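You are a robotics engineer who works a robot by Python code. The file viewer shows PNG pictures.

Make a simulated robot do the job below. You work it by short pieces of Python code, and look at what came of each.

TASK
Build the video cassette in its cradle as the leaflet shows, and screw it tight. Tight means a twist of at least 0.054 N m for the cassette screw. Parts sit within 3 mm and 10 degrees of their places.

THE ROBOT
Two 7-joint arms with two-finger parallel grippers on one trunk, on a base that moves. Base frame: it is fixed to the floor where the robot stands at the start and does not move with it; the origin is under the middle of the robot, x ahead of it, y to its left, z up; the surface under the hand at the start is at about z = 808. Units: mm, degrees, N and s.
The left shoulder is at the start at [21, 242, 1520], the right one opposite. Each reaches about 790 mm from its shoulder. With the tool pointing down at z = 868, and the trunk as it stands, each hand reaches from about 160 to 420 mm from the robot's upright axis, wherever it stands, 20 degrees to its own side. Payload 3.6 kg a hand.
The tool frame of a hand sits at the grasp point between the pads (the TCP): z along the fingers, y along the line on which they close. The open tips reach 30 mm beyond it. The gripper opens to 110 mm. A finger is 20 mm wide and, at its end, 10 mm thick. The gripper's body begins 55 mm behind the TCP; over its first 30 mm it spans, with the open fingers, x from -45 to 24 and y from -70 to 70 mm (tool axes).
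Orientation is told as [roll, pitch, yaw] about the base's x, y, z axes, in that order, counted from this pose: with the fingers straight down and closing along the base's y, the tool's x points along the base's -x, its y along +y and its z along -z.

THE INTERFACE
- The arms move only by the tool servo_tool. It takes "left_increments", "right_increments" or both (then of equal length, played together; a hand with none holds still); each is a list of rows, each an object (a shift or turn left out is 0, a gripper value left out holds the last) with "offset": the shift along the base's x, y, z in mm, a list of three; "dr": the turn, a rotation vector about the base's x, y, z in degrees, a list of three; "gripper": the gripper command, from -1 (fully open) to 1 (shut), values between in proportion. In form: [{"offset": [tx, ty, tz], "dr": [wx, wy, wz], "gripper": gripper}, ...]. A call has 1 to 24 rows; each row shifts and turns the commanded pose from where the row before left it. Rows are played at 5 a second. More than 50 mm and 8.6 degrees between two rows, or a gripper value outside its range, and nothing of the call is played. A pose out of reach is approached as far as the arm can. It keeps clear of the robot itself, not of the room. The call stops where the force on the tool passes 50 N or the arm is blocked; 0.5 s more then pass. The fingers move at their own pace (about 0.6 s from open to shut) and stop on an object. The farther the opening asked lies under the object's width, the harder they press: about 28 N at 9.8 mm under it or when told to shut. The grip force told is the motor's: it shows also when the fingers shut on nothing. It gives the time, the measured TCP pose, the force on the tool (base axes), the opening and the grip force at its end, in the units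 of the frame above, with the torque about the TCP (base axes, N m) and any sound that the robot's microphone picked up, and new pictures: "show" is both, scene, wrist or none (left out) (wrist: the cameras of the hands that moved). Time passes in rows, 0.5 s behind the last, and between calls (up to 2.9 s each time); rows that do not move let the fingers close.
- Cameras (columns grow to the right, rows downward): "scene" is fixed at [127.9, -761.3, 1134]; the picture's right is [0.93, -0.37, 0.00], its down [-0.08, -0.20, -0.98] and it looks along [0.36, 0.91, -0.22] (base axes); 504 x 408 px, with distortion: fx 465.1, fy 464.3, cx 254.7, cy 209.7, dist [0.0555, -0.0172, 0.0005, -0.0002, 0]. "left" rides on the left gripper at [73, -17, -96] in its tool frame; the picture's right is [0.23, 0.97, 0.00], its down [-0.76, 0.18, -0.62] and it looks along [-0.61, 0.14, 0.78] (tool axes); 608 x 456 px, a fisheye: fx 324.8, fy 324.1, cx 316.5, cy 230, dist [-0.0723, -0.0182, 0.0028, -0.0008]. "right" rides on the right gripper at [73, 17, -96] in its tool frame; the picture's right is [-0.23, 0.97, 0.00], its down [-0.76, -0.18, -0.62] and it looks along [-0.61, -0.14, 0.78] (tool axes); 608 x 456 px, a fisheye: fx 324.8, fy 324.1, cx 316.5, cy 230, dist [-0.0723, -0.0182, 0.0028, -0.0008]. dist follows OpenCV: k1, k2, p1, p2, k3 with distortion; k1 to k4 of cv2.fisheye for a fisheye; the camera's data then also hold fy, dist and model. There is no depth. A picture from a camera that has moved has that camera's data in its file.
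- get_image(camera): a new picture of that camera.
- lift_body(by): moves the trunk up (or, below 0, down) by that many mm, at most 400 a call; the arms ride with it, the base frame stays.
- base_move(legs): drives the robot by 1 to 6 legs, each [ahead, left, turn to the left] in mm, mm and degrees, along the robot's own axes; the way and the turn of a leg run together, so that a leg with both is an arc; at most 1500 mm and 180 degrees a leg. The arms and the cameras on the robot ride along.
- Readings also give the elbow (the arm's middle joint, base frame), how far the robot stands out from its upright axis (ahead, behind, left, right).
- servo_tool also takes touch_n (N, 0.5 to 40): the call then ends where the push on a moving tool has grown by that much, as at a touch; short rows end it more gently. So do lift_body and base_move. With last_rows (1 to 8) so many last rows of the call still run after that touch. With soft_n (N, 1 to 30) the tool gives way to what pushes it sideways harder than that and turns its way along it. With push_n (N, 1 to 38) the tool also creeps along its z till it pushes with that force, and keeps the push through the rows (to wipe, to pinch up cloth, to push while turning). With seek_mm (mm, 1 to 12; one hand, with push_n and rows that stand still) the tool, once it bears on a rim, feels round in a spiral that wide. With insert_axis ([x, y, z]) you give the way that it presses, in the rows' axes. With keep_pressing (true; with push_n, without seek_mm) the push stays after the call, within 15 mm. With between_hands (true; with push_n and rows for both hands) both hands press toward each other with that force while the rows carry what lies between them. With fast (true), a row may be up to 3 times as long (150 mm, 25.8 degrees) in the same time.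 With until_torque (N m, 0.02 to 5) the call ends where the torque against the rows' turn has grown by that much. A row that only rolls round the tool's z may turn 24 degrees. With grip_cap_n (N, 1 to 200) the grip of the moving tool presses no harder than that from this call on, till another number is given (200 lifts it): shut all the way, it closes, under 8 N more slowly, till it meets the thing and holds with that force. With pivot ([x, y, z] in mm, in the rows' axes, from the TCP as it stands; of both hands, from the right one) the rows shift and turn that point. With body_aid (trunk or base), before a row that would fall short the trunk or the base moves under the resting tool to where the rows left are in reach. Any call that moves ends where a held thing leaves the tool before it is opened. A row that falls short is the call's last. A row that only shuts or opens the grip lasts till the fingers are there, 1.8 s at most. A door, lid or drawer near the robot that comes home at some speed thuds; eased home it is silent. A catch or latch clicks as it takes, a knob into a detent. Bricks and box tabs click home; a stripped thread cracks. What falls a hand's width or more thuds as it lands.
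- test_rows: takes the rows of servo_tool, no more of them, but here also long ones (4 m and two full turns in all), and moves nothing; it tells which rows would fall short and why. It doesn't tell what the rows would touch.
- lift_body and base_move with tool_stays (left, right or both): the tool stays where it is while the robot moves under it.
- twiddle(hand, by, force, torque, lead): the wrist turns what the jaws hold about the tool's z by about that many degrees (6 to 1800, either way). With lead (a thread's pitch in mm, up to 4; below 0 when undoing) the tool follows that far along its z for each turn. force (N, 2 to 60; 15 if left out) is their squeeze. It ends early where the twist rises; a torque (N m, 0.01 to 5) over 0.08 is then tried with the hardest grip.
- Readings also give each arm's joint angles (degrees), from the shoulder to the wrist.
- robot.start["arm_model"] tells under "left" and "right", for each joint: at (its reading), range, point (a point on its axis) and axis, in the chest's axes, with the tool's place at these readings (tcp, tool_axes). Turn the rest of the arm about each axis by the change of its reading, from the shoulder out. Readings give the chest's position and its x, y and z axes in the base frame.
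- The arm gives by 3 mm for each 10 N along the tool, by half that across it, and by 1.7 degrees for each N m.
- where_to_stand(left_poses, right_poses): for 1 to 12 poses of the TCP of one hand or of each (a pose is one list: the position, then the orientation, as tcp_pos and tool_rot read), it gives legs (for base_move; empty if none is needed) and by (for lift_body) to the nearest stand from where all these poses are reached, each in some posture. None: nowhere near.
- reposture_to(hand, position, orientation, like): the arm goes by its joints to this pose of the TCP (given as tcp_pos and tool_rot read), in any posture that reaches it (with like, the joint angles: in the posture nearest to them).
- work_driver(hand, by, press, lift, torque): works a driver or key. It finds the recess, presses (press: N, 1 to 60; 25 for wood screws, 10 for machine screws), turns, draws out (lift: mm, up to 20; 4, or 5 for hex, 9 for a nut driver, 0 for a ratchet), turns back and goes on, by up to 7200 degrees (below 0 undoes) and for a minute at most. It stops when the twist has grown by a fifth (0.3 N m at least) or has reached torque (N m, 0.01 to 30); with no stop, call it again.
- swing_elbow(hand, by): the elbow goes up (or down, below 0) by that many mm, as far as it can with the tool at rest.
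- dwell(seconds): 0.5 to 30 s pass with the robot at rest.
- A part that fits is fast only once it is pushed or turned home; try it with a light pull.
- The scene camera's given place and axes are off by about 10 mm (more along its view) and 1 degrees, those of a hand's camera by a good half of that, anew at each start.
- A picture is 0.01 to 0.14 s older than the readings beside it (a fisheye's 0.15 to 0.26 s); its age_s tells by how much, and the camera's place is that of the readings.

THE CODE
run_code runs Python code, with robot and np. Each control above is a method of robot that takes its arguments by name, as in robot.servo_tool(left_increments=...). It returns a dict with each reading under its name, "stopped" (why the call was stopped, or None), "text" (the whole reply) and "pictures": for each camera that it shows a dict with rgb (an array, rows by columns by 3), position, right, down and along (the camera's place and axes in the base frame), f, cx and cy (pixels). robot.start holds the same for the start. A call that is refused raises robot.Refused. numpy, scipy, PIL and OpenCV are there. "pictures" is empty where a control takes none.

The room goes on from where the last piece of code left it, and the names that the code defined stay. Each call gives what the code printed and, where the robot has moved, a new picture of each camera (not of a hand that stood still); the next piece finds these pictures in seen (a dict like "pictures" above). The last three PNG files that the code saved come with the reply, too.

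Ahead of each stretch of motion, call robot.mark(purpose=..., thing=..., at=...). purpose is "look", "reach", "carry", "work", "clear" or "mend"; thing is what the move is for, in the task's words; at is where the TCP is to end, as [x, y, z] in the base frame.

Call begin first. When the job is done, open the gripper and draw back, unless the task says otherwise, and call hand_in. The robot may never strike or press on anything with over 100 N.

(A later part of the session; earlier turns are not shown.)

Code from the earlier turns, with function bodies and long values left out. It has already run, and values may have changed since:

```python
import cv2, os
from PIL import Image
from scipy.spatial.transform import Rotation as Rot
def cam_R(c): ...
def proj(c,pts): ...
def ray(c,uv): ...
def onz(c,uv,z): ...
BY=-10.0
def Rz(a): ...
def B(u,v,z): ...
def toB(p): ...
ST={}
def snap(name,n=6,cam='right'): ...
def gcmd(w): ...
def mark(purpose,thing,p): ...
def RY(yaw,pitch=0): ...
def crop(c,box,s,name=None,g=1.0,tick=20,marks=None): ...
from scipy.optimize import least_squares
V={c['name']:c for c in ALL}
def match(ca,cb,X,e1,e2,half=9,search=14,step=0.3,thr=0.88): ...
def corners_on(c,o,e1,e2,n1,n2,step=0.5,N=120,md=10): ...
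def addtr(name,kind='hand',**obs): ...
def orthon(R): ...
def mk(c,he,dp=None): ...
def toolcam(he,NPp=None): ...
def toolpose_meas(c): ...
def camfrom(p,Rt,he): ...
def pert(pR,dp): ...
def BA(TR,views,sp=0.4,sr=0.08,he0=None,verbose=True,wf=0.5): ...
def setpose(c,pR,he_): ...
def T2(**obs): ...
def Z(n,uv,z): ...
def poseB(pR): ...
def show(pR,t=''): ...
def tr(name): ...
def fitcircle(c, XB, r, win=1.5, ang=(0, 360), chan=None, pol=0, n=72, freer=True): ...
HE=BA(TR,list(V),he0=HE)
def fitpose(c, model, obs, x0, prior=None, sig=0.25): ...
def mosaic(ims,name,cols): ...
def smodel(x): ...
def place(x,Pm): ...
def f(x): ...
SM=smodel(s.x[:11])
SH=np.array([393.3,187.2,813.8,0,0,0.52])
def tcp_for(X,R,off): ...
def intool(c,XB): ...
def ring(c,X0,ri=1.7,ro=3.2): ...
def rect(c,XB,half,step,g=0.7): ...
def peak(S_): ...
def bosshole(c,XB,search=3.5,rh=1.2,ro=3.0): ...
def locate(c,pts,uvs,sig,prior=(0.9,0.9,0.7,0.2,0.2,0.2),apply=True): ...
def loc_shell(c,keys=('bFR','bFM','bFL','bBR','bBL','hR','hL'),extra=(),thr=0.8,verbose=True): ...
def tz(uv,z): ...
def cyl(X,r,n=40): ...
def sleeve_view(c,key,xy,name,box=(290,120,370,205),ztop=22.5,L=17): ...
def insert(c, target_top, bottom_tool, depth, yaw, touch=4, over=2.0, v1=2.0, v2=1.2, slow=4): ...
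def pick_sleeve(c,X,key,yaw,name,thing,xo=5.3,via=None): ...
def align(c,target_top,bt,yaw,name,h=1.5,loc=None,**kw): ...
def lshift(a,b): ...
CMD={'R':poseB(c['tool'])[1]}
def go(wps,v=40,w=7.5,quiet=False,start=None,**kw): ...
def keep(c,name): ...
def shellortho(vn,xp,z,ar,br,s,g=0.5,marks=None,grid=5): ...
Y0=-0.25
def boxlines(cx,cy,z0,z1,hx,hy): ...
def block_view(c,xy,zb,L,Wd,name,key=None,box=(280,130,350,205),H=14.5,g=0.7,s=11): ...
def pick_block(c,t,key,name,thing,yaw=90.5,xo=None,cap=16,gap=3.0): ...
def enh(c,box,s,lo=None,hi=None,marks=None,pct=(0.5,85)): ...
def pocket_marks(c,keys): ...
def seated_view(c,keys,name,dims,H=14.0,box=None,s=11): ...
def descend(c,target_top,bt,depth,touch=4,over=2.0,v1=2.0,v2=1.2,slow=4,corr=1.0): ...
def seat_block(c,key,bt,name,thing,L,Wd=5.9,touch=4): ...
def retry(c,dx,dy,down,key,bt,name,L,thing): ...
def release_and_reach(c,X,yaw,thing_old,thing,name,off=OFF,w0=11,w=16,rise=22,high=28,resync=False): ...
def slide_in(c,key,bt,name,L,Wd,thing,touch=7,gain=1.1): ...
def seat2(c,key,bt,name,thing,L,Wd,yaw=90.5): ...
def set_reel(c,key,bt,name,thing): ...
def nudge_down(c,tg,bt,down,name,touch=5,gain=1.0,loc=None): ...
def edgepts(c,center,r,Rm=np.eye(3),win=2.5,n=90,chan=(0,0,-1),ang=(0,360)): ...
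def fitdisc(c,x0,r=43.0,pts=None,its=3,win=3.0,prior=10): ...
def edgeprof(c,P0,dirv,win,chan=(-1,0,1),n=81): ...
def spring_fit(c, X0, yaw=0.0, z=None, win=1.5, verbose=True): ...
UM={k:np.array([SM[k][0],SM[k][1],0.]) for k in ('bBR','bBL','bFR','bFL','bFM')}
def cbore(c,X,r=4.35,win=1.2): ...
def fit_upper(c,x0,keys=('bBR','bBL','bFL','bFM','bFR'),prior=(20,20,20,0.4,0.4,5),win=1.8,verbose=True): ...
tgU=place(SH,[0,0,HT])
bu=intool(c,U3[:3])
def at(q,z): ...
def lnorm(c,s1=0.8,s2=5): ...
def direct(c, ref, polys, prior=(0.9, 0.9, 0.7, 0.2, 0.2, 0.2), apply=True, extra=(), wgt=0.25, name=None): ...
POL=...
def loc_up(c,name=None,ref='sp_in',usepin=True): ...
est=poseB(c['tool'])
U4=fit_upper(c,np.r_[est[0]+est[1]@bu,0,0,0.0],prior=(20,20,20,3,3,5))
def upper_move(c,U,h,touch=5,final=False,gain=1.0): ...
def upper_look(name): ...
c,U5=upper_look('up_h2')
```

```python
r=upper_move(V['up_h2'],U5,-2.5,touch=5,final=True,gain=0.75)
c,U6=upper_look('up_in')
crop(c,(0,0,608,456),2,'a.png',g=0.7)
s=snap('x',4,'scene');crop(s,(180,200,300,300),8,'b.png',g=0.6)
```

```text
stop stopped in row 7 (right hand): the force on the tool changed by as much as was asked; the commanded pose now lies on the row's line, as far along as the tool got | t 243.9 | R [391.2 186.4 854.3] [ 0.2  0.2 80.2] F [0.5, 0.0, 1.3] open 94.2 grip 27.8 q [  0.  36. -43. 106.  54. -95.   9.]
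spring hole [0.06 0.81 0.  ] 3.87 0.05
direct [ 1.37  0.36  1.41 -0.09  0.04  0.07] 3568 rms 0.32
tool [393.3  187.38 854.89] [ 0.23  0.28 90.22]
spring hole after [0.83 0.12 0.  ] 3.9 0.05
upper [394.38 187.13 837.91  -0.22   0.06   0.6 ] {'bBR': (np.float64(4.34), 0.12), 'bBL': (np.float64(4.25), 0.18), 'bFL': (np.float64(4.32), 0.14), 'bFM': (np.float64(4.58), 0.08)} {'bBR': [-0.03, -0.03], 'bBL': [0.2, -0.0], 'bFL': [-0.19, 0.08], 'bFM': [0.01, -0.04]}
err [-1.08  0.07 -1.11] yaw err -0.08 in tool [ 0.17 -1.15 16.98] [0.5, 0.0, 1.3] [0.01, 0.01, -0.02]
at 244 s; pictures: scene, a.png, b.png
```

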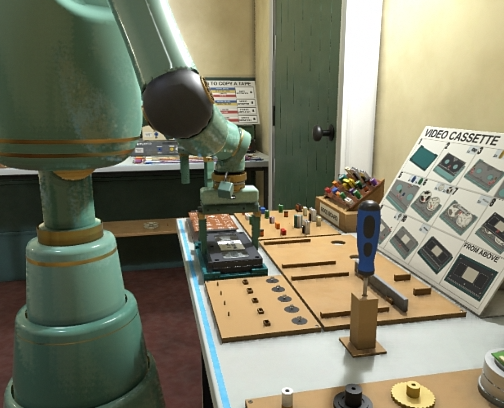

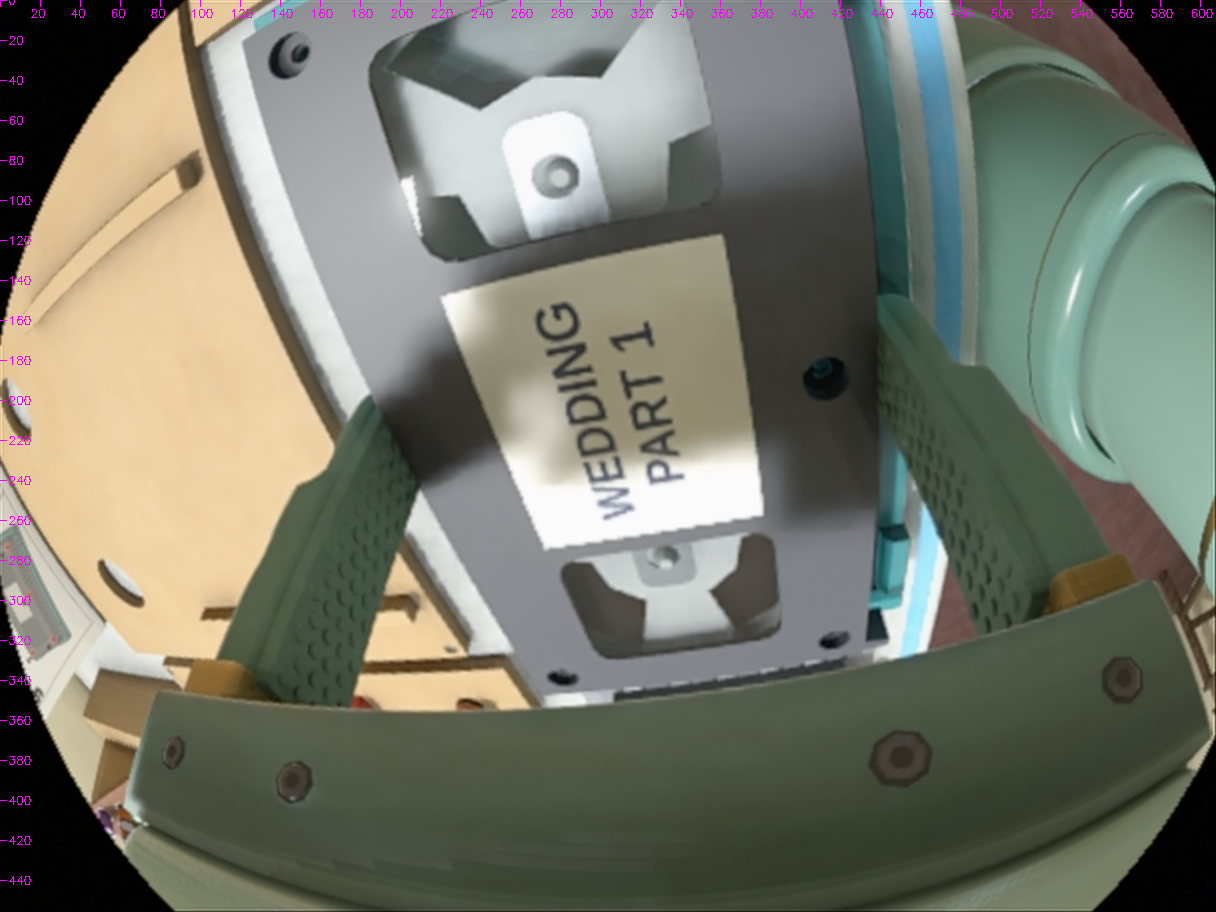

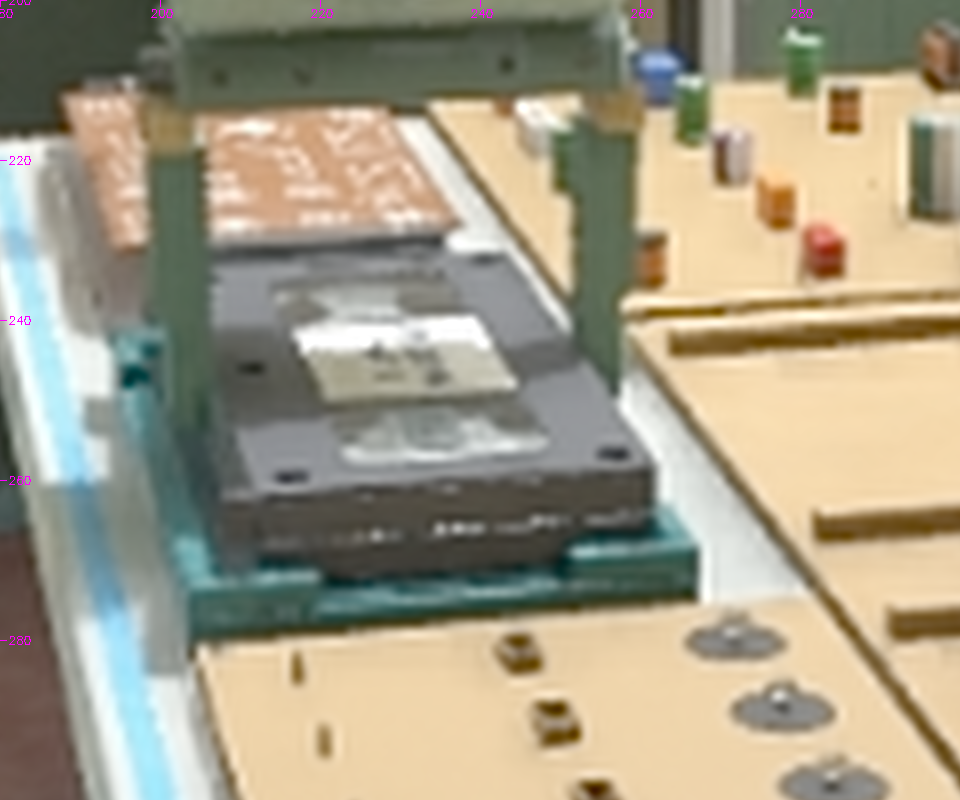

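```python
ims=[]
for k in ('up_lift2','up_hover','up_h2','up_in'):
    ims.append(crop(V[k],(128,10,164,46),10,None,g=0.7,tick=10));
for k in ('up_lift2','up_hover','up_h2','up_in'):
    ims.append(crop(V[k],(395,171,431,207),10,None,g=0.45,tick=10));
mosaic(ims,'a.png',4)
c=V['up_in']
for k in ('bBR','bFM'):
    print(k,'boss top predicted',np.round(proj(c,B(*place(SH,SM[k]))),1),'with +0.8',np.round(proj(c,B(*(place(SH,SM[k])+[0.8,0,0]))),1),'upper hole at depth 4.2/5.3',[np.round(proj(c,B(*place(U6,UM[k]-[0,0,d]))),1) for d in (3,4.2,5.3)])
a=crop(V['up_h2'],(420,180,480,340),6,None,g=0.6);b=crop(V['up_in'],(420,180,480,340),6,None,g=0.6);d=crop(V['up_h2'],(410,0,470,160),6,None,g=0.5);e=crop(V['up_in'],(410,0,470,160),6,None,g=0.5);mosaic([a,b,d,e],'b.png',4)
```

```text
bBR boss top predicted [155.3  24.6] with +0.8 [153.5  25.6] upper hole at depth 4.2/5.3 [array([147.9,  26.9]), array([149.5,  26.6]), array([150.9,  26.3])]
bFM boss top predicted [411.8 180.6] with +0.8 [409.8 180.9] upper hole at depth 4.2/5.3 [array([411.2, 185.3]), array([410.4, 183.6]), array([409.8, 182.2])]
at 244 s; pictures: a.png, b.png
```

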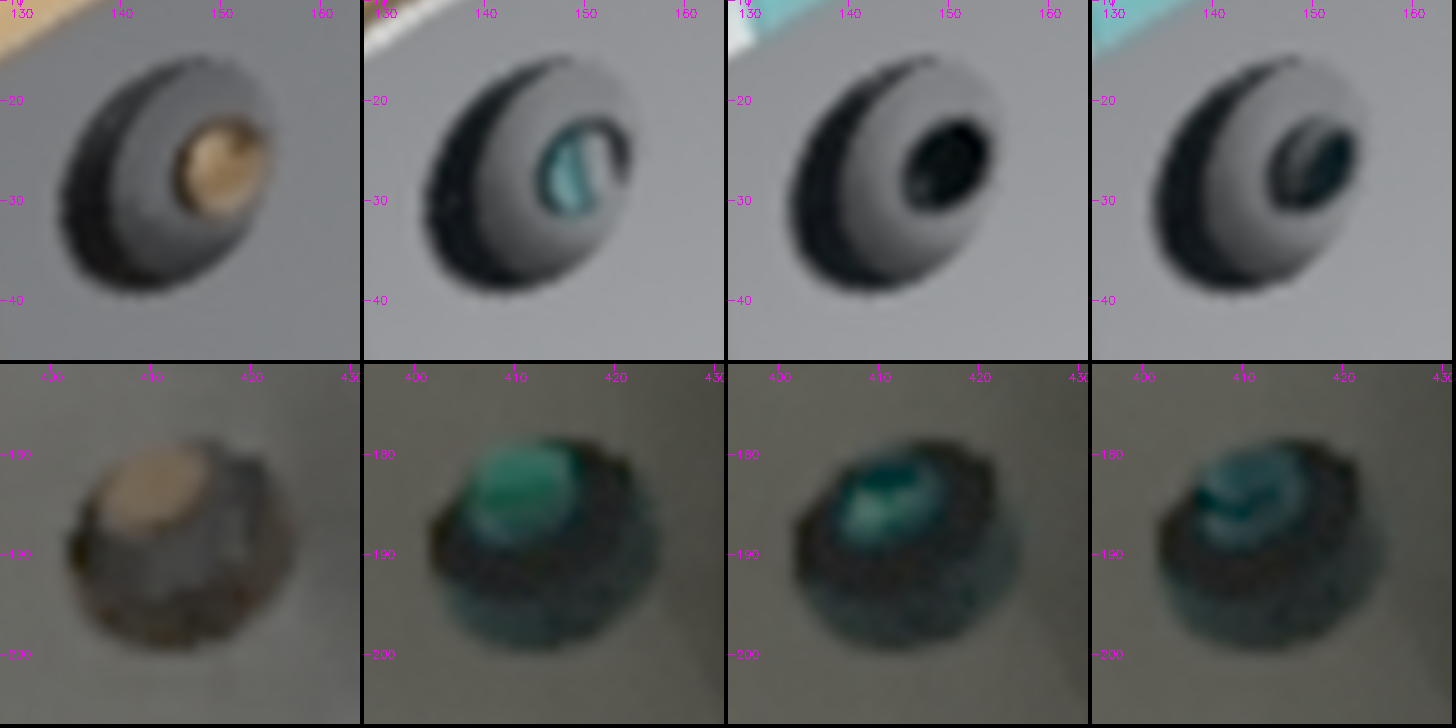

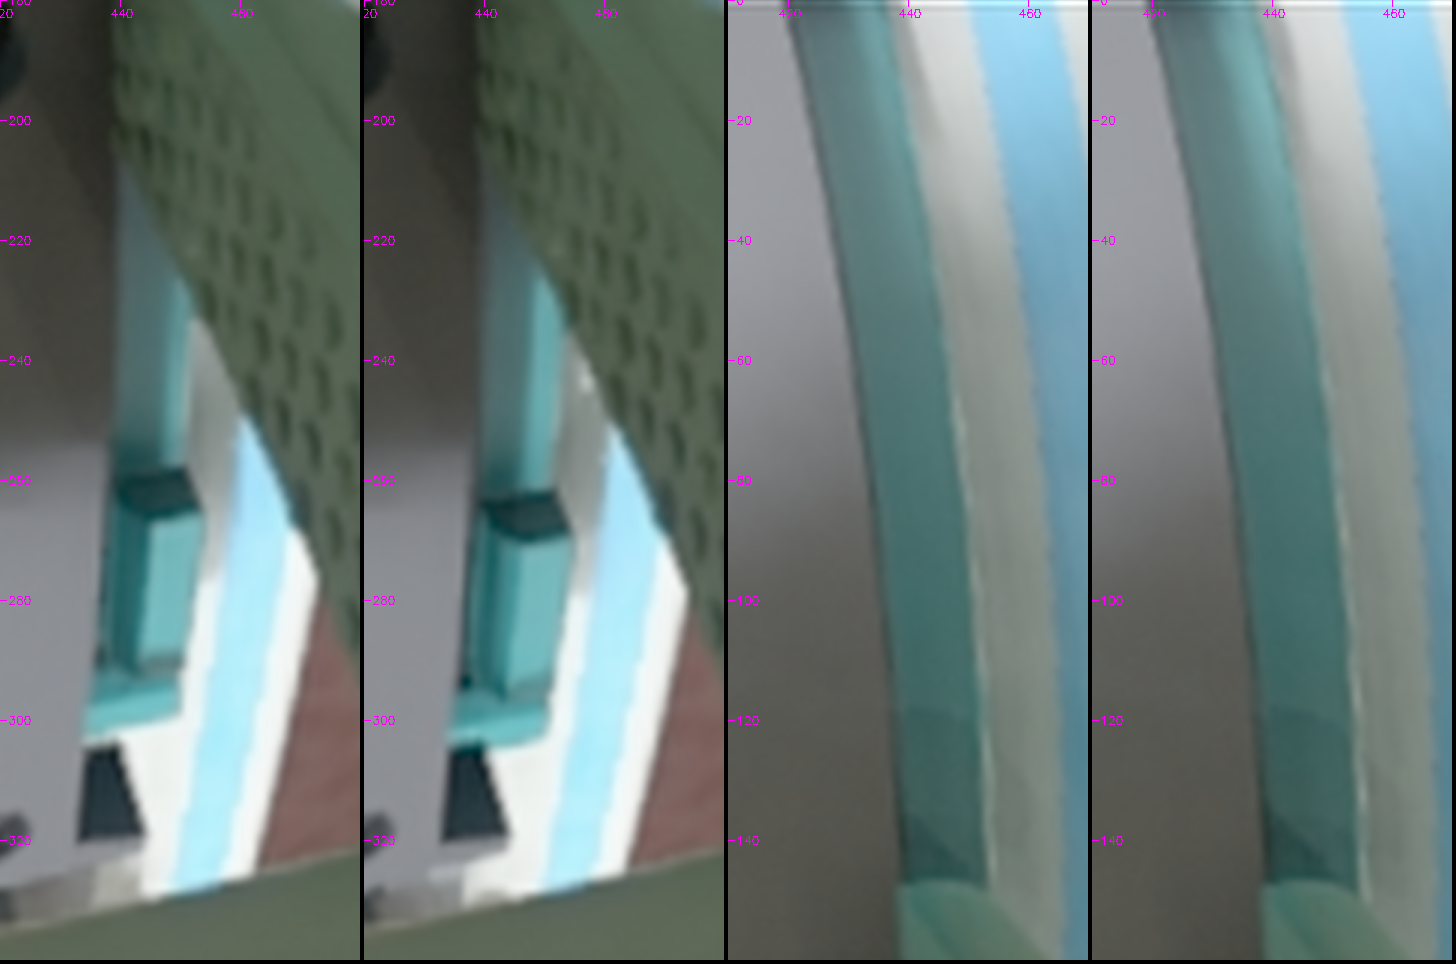

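```python
c=V['up_in'];est=poseB(c['tool']);p=est[0];mark('clear','upper shell',p)
r=go([dict(g=gcmd(104)),dict(n=2)],start=est)
c,U7=upper_look('up_rel')
ims=[crop(V[k],(128,10,164,46),10,None,g=0.7,tick=10) for k in ('up_in','up_rel')]+[crop(V[k],(395,171,431,207),10,None,g=0.45,tick=10) for k in ('up_in','up_rel')]
mosaic(ims,'a.png',4)
s=snap('x',6,'scene');crop(s,(180,200,300,300),8,'b.png',g=0.6)
```

```text
stop None | t 244.9 | R [391.8 186.9 853.3] [ 0.3  0.2 80.2] F [0.1, 0.9, 0.2] open 103.7 grip 0.0 q [  0.  36. -44. 106.  53. -95.   9.]
spring hole [0.81 0.93 0.  ] 3.86 0.05
direct [ 0.5   0.48  1.13 -0.08 -0.02  0.01] 3568 rms 0.31
tool [392.31 187.63 854.22] [ 0.26  0.25 90.19]
spring hole after [0.65 0.17 0.  ] 3.86 0.05
upper [394.07 187.34 837.21  -0.02  -0.1    0.57] {'bBR': (np.float64(4.5), 0.09), 'bBL': (np.float64(4.23), 0.19), 'bFL': (np.float64(4.25), 0.2), 'bFM': (np.float64(4.56), 0.1)} {'bBR': [-0.03, -0.09], 'bBL': [0.25, 0.01], 'bFL': [-0.14, 0.04], 'bFM': [-0.07, 0.02]}
err [-0.77 -0.14 -0.41] yaw err -0.05 in tool [ 0.23 -1.84 17.  ] [0.1, 0.9, 0.2] [-0.02, -0.06, -0.01]
at 245 s; pictures: scene, right, a.png, b.png
```

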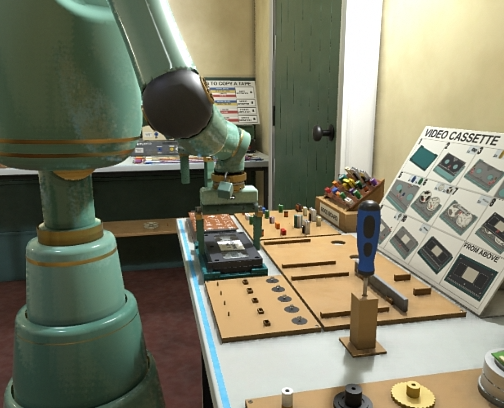

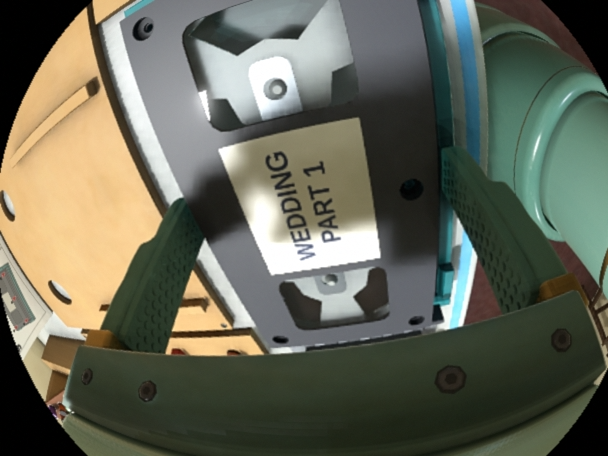

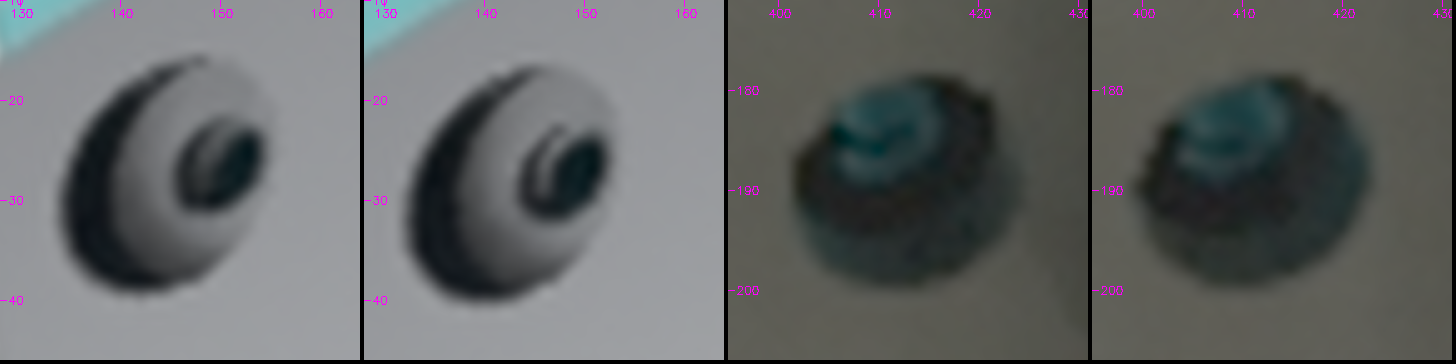

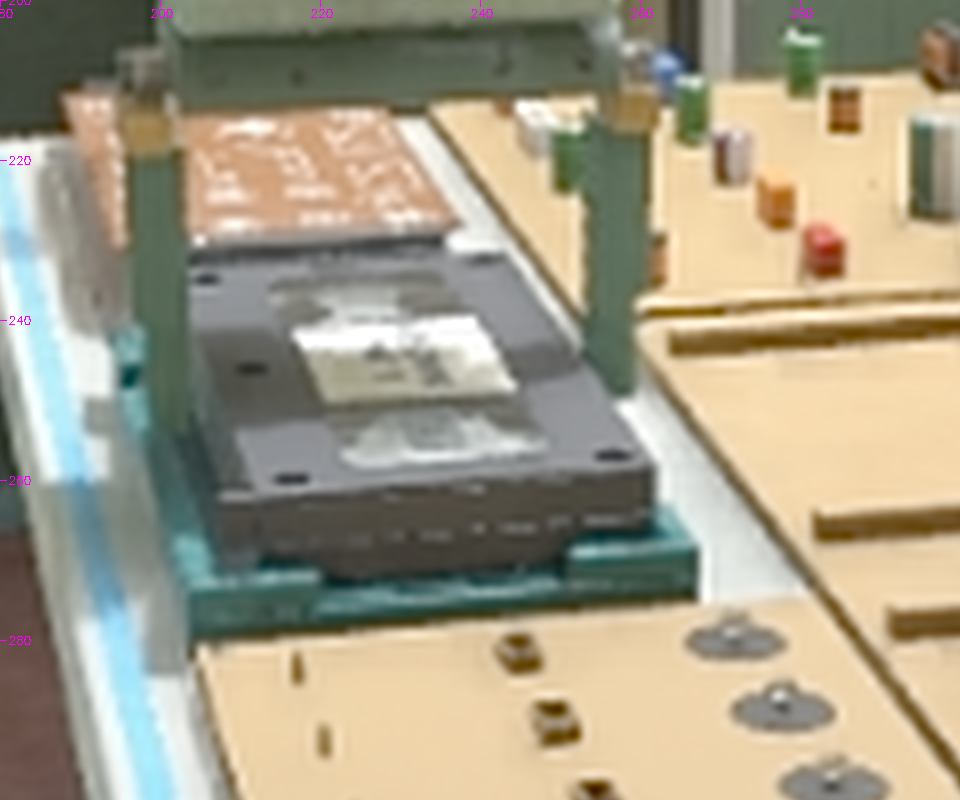

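```python
UPS=U7.copy()
SC0={1:(450,52),2:(450,12),3:(450.3,-28),4:(450.6,-68),5:(451,-108)}
ims=[]
lst=[]
for k in V:
    c=V[k]
    if c.get('model')!='fisheye': continue
    for n,(u,v) in SC0.items():
        X=B(u,v,811);q=proj(c,X);d=X-c['position'];D=np.linalg.norm(d)
        if 12<q[0]<596 and 12<q[1]<330 and np.hypot(q[0]-316,q[1]-230)<300 and D<215: lst.append((k,n,round(D),round(np.degrees(np.arccos(-d[2]/D))),np.round(q)))
for l in lst: print(l)
```

```text
('parts', 2, 209, 40, array([416., 221.]))
('parts', 3, 206, 39, array([355., 231.]))
('parts', 4, 210, 41, array([293., 241.]))
('s1pre', 1, 191, 52, array([429., 284.]))
('s1pre', 2, 204, 54, array([374., 314.]))
('s1grip', 1, 191, 52, array([431., 288.]))
('s1grip', 2, 204, 55, array([376., 318.]))
('y1pre', 1, 210, 56, array([476., 290.]))
('y1pre', 2, 201, 54, array([418., 302.]))
('y1pre', 3, 200, 54, array([354., 314.]))
('y1pre', 4, 206, 55, array([291., 322.]))
('y2pre', 2, 210, 56, array([476., 289.]))
('y2pre', 3, 201, 54, array([417., 302.]))
('y2pre', 4, 199, 54, array([353., 313.]))
('y2pre', 5, 206, 55, array([290., 321.]))
('y2hover', 1, 214, 47, array([264., 274.]))
('y2al', 1, 211, 48, array([267., 276.]))
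('y2in', 1, 200, 52, array([264., 296.]))
('s2pre_prev', 1, 215, 47, array([267., 269.]))
('s2pre', 1, 207, 56, array([282., 322.]))
('s2pre', 2, 197, 53, array([224., 299.]))
('s2pre', 3, 194, 53, array([164., 272.]))
('s2pre', 4, 200, 54, array([109., 243.]))
('s2pre', 5, 213, 57, array([ 63., 215.]))
('s2hover', 1, 181, 38, array([111.,  94.]))
('s2hover', 2, 186, 40, array([95., 36.]))
('s2al', 1, 181, 38, array([109.,  98.]))
('s2al', 2, 185, 40, array([93., 40.]))
('s2in', 1, 167, 42, array([ 93., 107.]))
('w1pre_prev', 1, 184, 37, array([117.,  91.]))
('w1pre_prev', 2, 188, 38, array([101.,  34.]))
('w1pre', 1, 149, 37, array([202., 190.]))
('w1pre', 2, 138, 30, array([171., 112.]))
('w1pre', 3, 138, 30, array([145.,  32.]))
('redpre', 1, 194, 52, array([257., 299.]))
('redpre', 2, 168, 44, array([231., 250.]))
('redpre', 3, 149, 36, array([201., 186.]))
('redpre', 4, 138, 30, array([169., 107.]))
('redpre', 5, 139, 30, array([144.,  28.]))
('w2pre', 1, 167, 44, array([233., 250.]))
('w2pre', 2, 147, 36, array([203., 185.]))
('w2pre', 3, 137, 29, array([171., 106.]))
('w2pre', 4, 138, 30, array([146.,  26.]))
('gpre', 2, 196, 52, array([261., 302.]))
('gpre', 3, 170, 45, array([236., 254.]))
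('gpre', 4, 150, 37, array([206., 191.]))
('gpre', 5, 138, 30, array([174., 113.]))
('bpre', 3, 200, 53, array([263., 308.]))
('bpre', 4, 173, 46, array([238., 262.]))
('bpre', 5, 152, 38, array([209., 201.]))
('fell2', 1, 202, 49, array([426., 219.]))
('fell3', 1, 186, 54, array([437., 243.]))
('fell3', 2, 211, 58, array([486., 241.]))
('fell4', 1, 186, 54, array([437., 243.]))
('fell4', 2, 211, 58, array([486., 242.]))
('fell5', 1, 191, 42, array([465., 206.]))
('fell5', 2, 211, 48, array([517., 205.]))
('e_hover', 1, 160, 31, array([139.,  41.]))
('e_low', 1, 149, 33, array([129.,  47.]))
('e_rel', 1, 150, 33, array([127.,  48.]))
('up_pre', 2, 193, 44, array([489., 201.]))
('up_pre', 3, 173, 37, array([494., 139.]))
('up_pre', 4, 162, 31, array([492.,  66.]))
('up_low', 1, 204, 55, array([494., 275.]))
('up_low', 2, 177, 49, array([506., 224.]))
('up_low', 3, 156, 42, array([515., 158.]))
('up_low', 4, 143, 36, array([516.,  77.]))
('up_grip', 1, 206, 55, array([492., 276.]))
('up_grip', 2, 179, 49, array([503., 226.]))
('up_grip', 3, 157, 42, array([512., 160.]))
('up_grip', 4, 144, 35, array([514.,  80.]))
('up_fell', 1, 161, 12, array([320.,  80.]))
('up_pre2', 1, 193, 45, array([469., 222.]))
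('up_pre2', 2, 171, 36, array([469., 162.]))
('up_pre2', 3, 155, 28, array([462.,  89.]))
('up_grip2', 1, 179, 49, array([483., 244.]))
('up_grip2', 2, 154, 41, array([486., 181.]))
('up_grip2', 3, 136, 32, array([482., 101.]))
('up_lift2', 1, 183, 48, array([477., 238.]))
('up_lift2', 2, 158, 39, array([479., 176.]))
('up_lift2', 3, 141, 30, array([473.,  98.]))
at 245 s; pictures: none, as the robot has not moved
```

```python
ims=[]
for k,n in [('up_fell',1),('up_grip2',3),('up_low',4),('w2pre',3),('gpre',5),('w1pre',2),('fell3',1),('s1pre',1),('y2pre',4),('redpre',1),('gpre',3),('e_low',1)]:
    c=V[k];q=proj(c,B(*SC0[n],810));im=crop(c,(q[0]-20,q[1]-20,q[0]+20,q[1]+20),10,None,g=0.9,tick=10);cv2.putText(im,'%s %d'%(k,n),(120,390),0,0.6,(255,0,0),1);ims.append(im)
mosaic(ims,'a.png',4)
crop(s,(255,270,315,330),14,'b.png',g=0.9,tick=10)
```

```text
at 245 s; pictures: a.png, b.png
```

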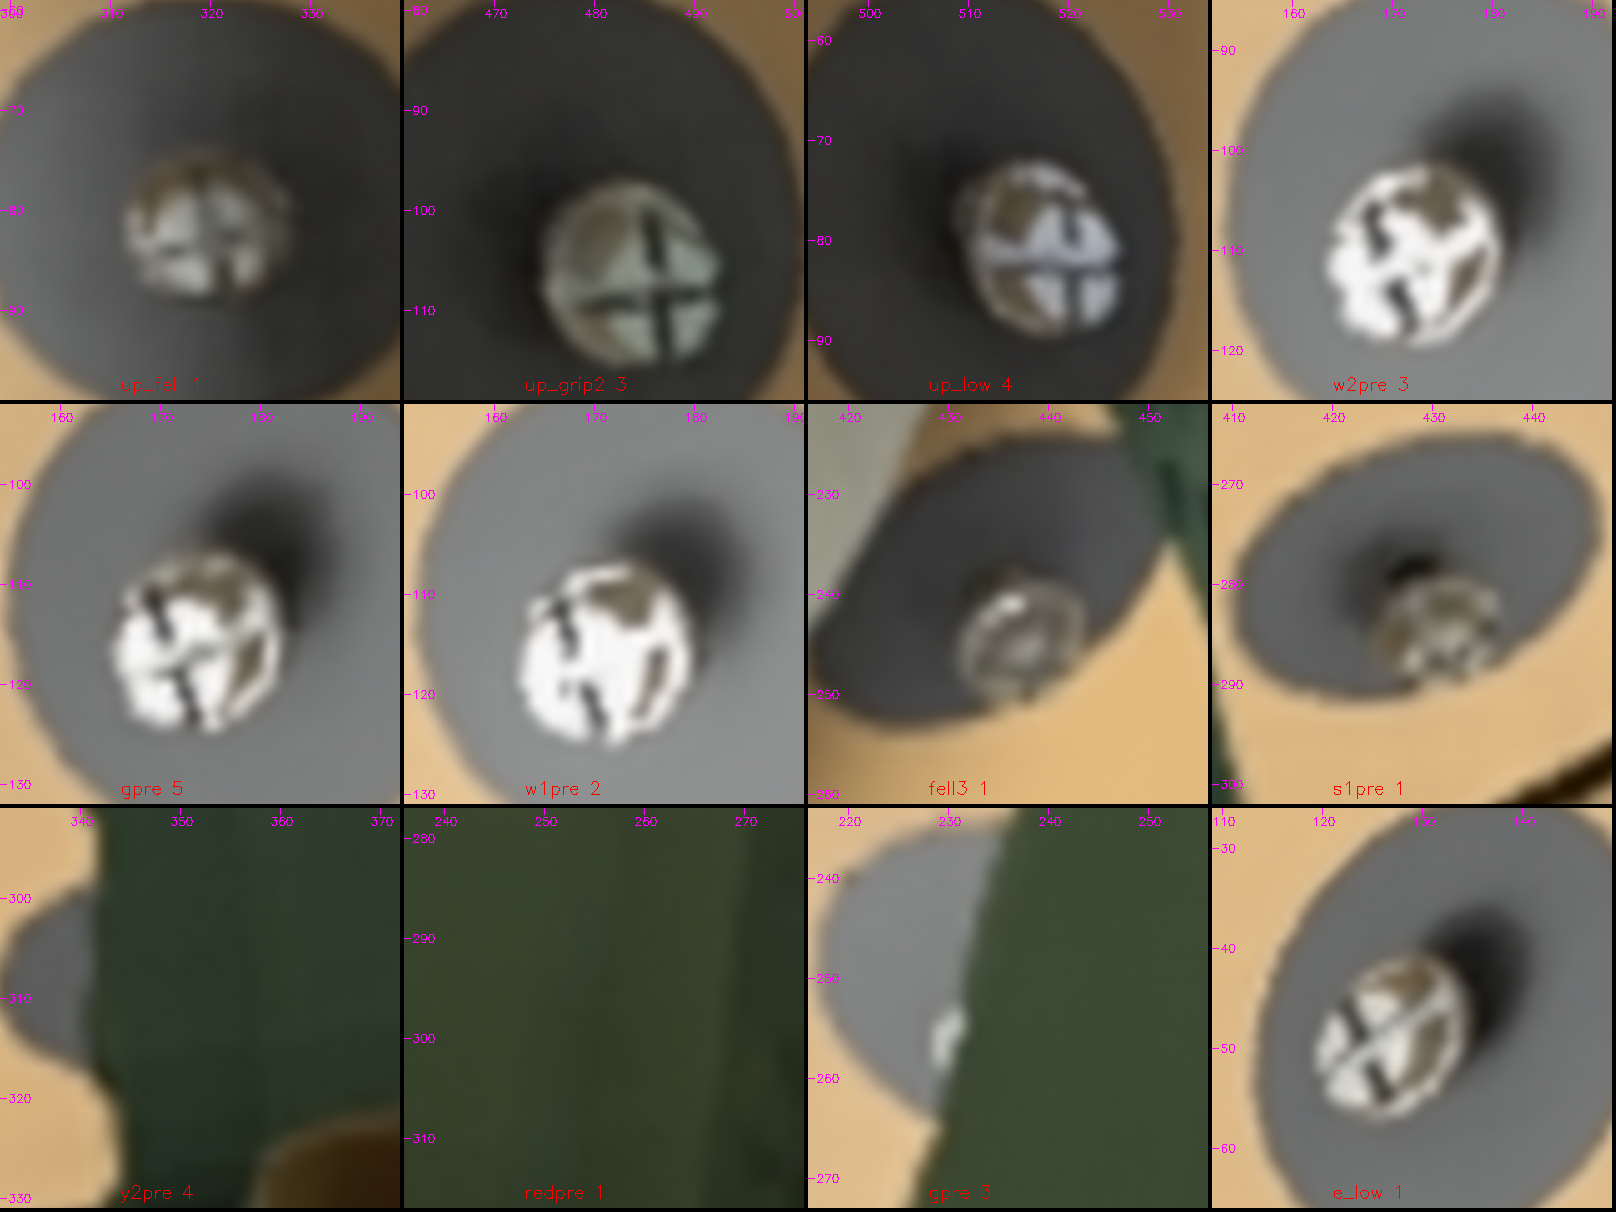

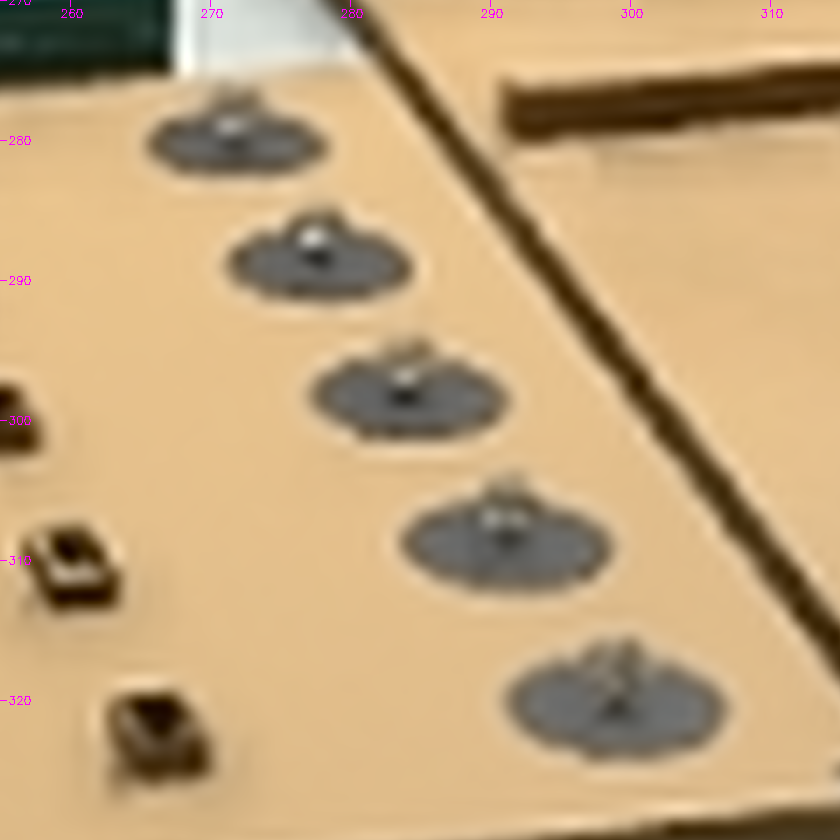

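```python
def fit_disc2(c,uv,z=807.6,r=11.75,win=2.5):
    X=np.array([uv[0],uv[1],z]);o=toB(c['position'])
    X,rr,e=fitcircle(c,X,r,win,chan=(1,0,-1),pol=1);return X,rr,e
for k,ns in [('up_fell',[1]),('e_low',[1]),('e_hover',[1]),('s2hover',[1,2]),('w1pre',[1,2,3]),('w2pre',[2,3,4]),('redpre',[3,4,5]),('gpre',[4,5]),('up_pre',[3,4]),('up_lift2',[3])]:
    for n in ns:
        X,rr,e=fit_disc2(V[k],SC0[n]);print(k,n,np.round(X,2),round(rr,2),round(e,2))
for k,n in [('up_fell',1),('w2pre',3),('gpre',5),('e_low',1),('up_grip2',3)]:
    c=V[k];X,rr,e=fit_disc2(c,SC0[n])
    for z in (811,812,813):
        Y,r2,e2=fitcircle(c,[X[0],X[1],z],3.5,1.2,chan=(1,1,1),pol=-1);print('  head',k,z,np.round(Y-X,2),round(r2,2),round(e2,2))
```

```text
up_fell 1 [450.23  52.8  807.6 ] 11.66 0.1
e_low 1 [450.49  52.75 807.6 ] 11.8 0.11
e_hover 1 [450.36  52.75 807.6 ] 11.74 0.16
s2hover 1 [449.63  53.44 807.6 ] 11.8 0.13
s2hover 2 [449.93  13.48 807.6 ] 11.52 0.2
w1pre 1 [449.36  53.34 807.6 ] 11.78 0.13
w1pre 2 [449.68  13.37 807.6 ] 11.78 0.1
w1pre 3 [449.98 -26.59 807.6 ] 11.74 0.13
w2pre 2 [449.67  13.79 807.6 ] 11.74 0.08
w2pre 3 [449.98 -25.99 807.6 ] 11.71 0.12
w2pre 4 [450.23 -65.8  807.6 ] 11.64 0.1
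redpre 3 [451.09 -26.41 807.6 ] 11.8 0.09
redpre 4 [451.34 -66.5  807.6 ] 11.81 0.09
redpre 5 [ 451.61 -106.54  807.6 ] 11.67 0.11
gpre 4 [450.47 -66.85 807.6 ] 11.84 0.12
gpre 5 [ 450.72 -106.98  807.6 ] 11.77 0.11
up_pre 3 [450.52 -27.83 807.6 ] 11.49 0.14
up_pre 4 [450.8  -67.66 807.6 ] 11.6 0.15
up_lift2 3 [449.93 -26.18 807.6 ] 11.81 0.11
  head up_fell 811 [0.08 0.83 3.4 ] 2.82 0.14
  head up_fell 812 [0.03 0.62 4.4 ] 2.79 0.11
  head up_fell 813 [-0.    0.41  5.4 ] 2.77 0.13
  head w2pre 811 [0.65 0.19 3.4 ] 4.0 0.09
  head w2pre 812 [0.12 0.03 4.4 ] 3.97 0.08
  head w2pre 813 [-0.44 -0.15  5.4 ] 3.94 0.1
  head gpre 811 [0.78 0.18 3.4 ] 4.04 0.1
  head gpre 812 [ 0.21 -0.02  4.4 ] 4.0 0.09
  head gpre 813 [-0.31 -0.2   5.4 ] 3.98 0.1
  head e_low 811 [ 0.72 -0.41  3.4 ] 4.21 0.1
  head e_low 812 [ 0.08 -0.23  4.4 ] 4.18 0.09
  head e_low 813 [-0.52 -0.02  5.4 ] 4.16 0.08
  head up_grip2 811 [-0.43  0.36  3.4 ] 4.2 0.07
  head up_grip2 812 [ 0.07 -0.06  4.4 ] 4.15 0.08
  head up_grip2 813 [ 0.55 -0.43  5.4 ] 4.14 0.09
at 245 s; pictures: none, as the robot has not moved
```

```python
ZB=807.6
SCW={n:np.array([450.15+0.3*(n-1),53.0-40*(n-1),ZB]) for n in range(1,6)}
def radial_edges(c,X,r,win,score,valid,n=90):
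    f=np.asarray(c['f32'],np.float32);a=np.linspace(0,2*np.pi,n,endpoint=False);d=np.linspace(-win,win,41)
    pts=np.stack([X[0]+(r+d[None])*np.cos(a)[:,None],X[1]+(r+d[None])*np.sin(a)[:,None],np.full((n,41),X[2])],-1)@Rz(BY).T
    m=proj(c,pts).astype(np.float32);pr=cv2.remap(f,m[...,0],m[...,1],cv2.INTER_CUBIC);s=cv2.GaussianBlur(np.gradient(score(pr),axis=1).astype(np.float32),(5,1),1.0);out=[]
    w=max(2,int(round(0.9/(win/20))))
    for i in range(n):
        k=int(s[i].argmax())
        if k<1 or k>39 or not(3<m[i,k,0]<604 and 3<m[i,k,1]<352): continue
        if not valid(pr[i,max(k-w,0)],pr[i,min(k+w,40)]): continue
        den=s[i,k-1]-2*s[i,k]+s[i,k+1];dk=0.5*(s[i,k-1]-s[i,k+1])/den if den else 0
        out.append(m[i,k]+(m[i,k+1]-m[i,k-1])/2*dk)
    return out
def isgrey(p): return abs(p[0]-p[1])<0.1*p[1]+2 and abs(p[2]-p[1])<0.16*p[1]+2
def istan(p): return p[0]>1.12*p[1] and p[0]>1.3*p[2]
def loc_circles(c,circ,prior=(1.0,1.0,1.0,0.15,0.15,0.15),wins=(2.6,1.4),verbose=True,sig=0.35):
    M=toolpose_meas(c);x=np.zeros(6)
    for win in wins:
        obs=[(X,r,q) for X,r,sc,va in circ for q in radial_edges(c,X,r,win,sc,va)]
        if len(obs)<15: print('too few edge points');return
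        Xc=np.array([o[0] for o in obs]);rr=np.array([o[1] for o in obs]);loc=np.array([cam_R(c)@ray(c,o[2]) for o in obs])
        def f(x):
            cc=camfrom(*pert(M,x),HE);d=loc@cam_R(cc)@Rz(BY);o=toB(cc['position']);P=o+d*((Xc[:,2]-o[2])/d[:,2])[:,None]
            return np.r_[(np.linalg.norm((P-Xc)[:,:2],axis=1)-rr)/sig,x/np.array(prior)]
        s=least_squares(f,x,loss='cauchy',f_scale=1.0);x=s.x;setpose(c,pert(M,x),HE)
    if verbose: print('loc',np.round(x,2),len(obs),'med',round(float(np.median(np.abs(s.fun[:-6])))*sig,2));show(poseB(c['tool']),'tool')
    return np.array([o[2] for o in obs])
def loc_tray(c,**k):
    return loc_circles(c,[(SCW[n],11.75,lambda p:p[...,0]*1.0,lambda a,b:isgrey(a) and istan(b)) for n in SCW],**k)
for k in ('w1pre','w2pre','up_fell','up_lift2'): loc_tray(dict(V[k]))
SOFF=np.array([5,Y0,30.]);ZG=ZB+1.6
c=V['up_rel'];est=poseB(c['tool']);p=est[0];R=RY(90.2);CMD['R']=poseB(toolpose_meas(c))[1]
pt=tcp_for(np.r_[SCW[1][:2],ZG+6],RY(90.4),SOFF)
mark('clear','upper shell',p+[0,0,22])
r=go([dict(p=p+[0,0,8],v=8),dict(p=p+[0,0,21],v=15)],start=est,quiet=True)
c=snap('up_done');p=p+[0,0,21]
mark('reach','screw',pt-[0,0,6])
r=go([dict(p=np.r_[p[:2]+(pt-p)[:2]*0.8,876],R=R,g=gcmd(15),v=36),dict(p=pt+[-2,4,18],v=24),dict(p=pt+[0,0,4],v=14),dict(p=pt,v=2),dict(n=1)],start=(p,est[1]))
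c=snap('k1pre');q=loc_tray(c);print(pt,intool(c,SCW[1]))
crop(c,(180,20,460,300),4,'a.png',g=0.8,marks=[([a],(255,0,0)) for a in q[::4]])
```

```text
loc [ 2.4   0.09  1.8   0.09  1.94 -0.16] 270 med 0.09
tool [401.03  57.62 850.6 ] [ 2.13  0.32 90.28]
loc [ 2.23 -0.09  2.48  0.25  1.33  0.02] 309 med 0.11
tool [401.78  19.19 850.62] [ 1.48  0.16 90.53]
loc [ 0.7   0.11  0.45  0.02 -0.01 -0.13] 145 med 0.1
tool [458.83  86.38 886.01] [-0.16  0.1  90.3 ]
loc [ 0.2   0.37  1.76  0.01 -1.39 -0.22] 186 med 0.08
tool [524.58  -8.28 853.25] [-1.16 -0.35 85.74]
stop None | t 248.1 | R [448.8  57.8 844. ] [-0.3 -0.2 80.6] F [0.5, -0.6, -0.8] open 14.4 grip 0.0 q [ -6.  53. -36. 100.  60. -74. -12.]
loc [ 2.16  0.48  1.39 -0.    0.03 -0.22] 170 med 0.11
tool [450.59  59.14 845.84] [-0.3  -0.19 90.42]
[449.865  57.998 845.2  ] [ 6.261  0.685 38.219]
at 248 s; pictures: scene, right, a.png
```

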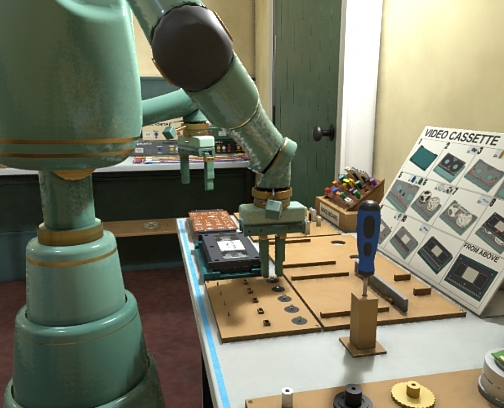

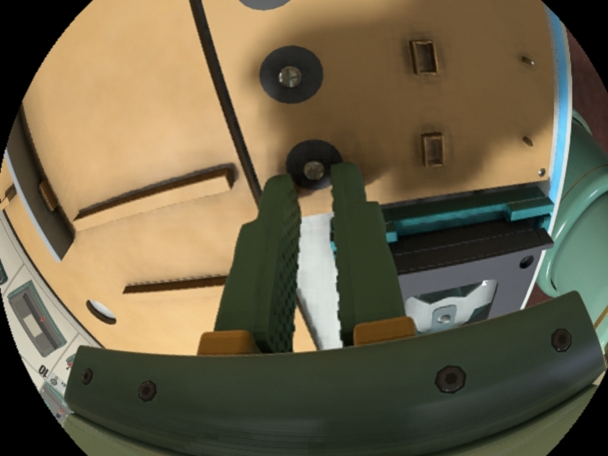

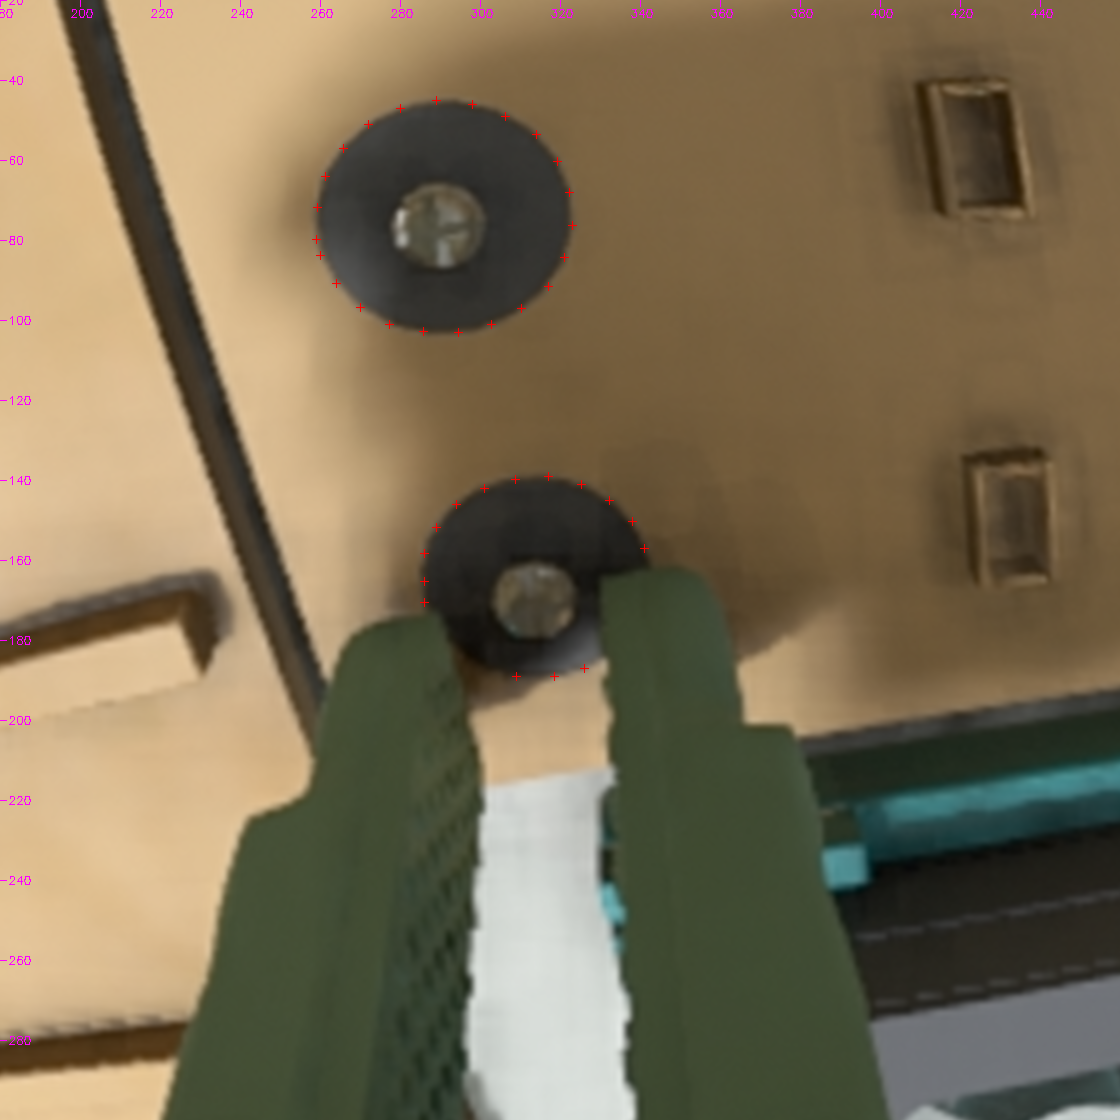

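```python
def loc_circles(c,circ,prior=(1.0,1.0,1.0,0.15,0.15,0.15),wins=(2.6,1.4),verbose=True,sig=0.35,scale=0.45):
    M=toolpose_meas(c);x=np.zeros(6)
    for win in wins:
        obs=[(X,r,q) for X,r,sc,va in circ for q in radial_edges(c,X,r,win,sc,va)]
        if len(obs)<15: print('too few edge points');return
        Xc=np.array([o[0] for o in obs]);rr=np.array([o[1] for o in obs]);loc=np.array([cam_R(c)@ray(c,o[2]) for o in obs])
        def res(x):
            cc=camfrom(*pert(M,x),HE);d=loc@cam_R(cc)@Rz(BY);o=toB(cc['position']);P=o+d*((Xc[:,2]-o[2])/d[:,2])[:,None]
            return np.linalg.norm((P-Xc)[:,:2],axis=1)-rr
        def f(x):
            e=res(x)/sig;return np.r_[scale*np.sign(e)*np.sqrt(np.log1p(e*e)),x/np.array(prior)]
        s=least_squares(f,x);x=s.x;setpose(c,pert(M,x),HE)
    if verbose: print('loc',np.round(x,2),len(obs),'med',round(float(np.median(np.abs(res(x)))),2));show(poseB(c['tool']),'tool')
    return np.array([o[2] for o in obs])
c=V['k1pre'];loc_tray(c);est=poseB(c['tool'])
pg=tcp_for(np.r_[SCW[1][:2],ZG],est[1],SOFF);print(pg);mark('reach','screw',pg)
r=go([dict(p=pg+[0,0,3.5],v=4),dict(p=pg,v=1.8),dict(n=1)],start=est)
c=snap('k1low');q=loc_tray(c);print(intool(c,SCW[1]))
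crop(c,(260,130,370,240),9,'a.png',g=0.6)
```

```text
loc [ 2.    0.53  1.22  0.   -0.02 -0.03] 172 med 0.11
tool [450.43  59.16 845.67] [-0.35 -0.2  90.6 ]
[449.668  57.888 839.216]
stop None | t 249.1 | R [449.7  55.3 838.3] [-0.3 -0.1 80.6] F [0.3, -0.6, -0.3] open 14.4 grip 0.1 q [ -6.  53. -36.  99.  59. -73. -13.]
loc [ 0.45  1.02  0.92  0.01  0.   -0.02] 165 med 0.12
tool [449.4   56.95 838.59] [-0.28 -0.1  90.59]
[ 4.012 -0.557 30.99 ]
at 249 s; pictures: scene, right, a.png
```

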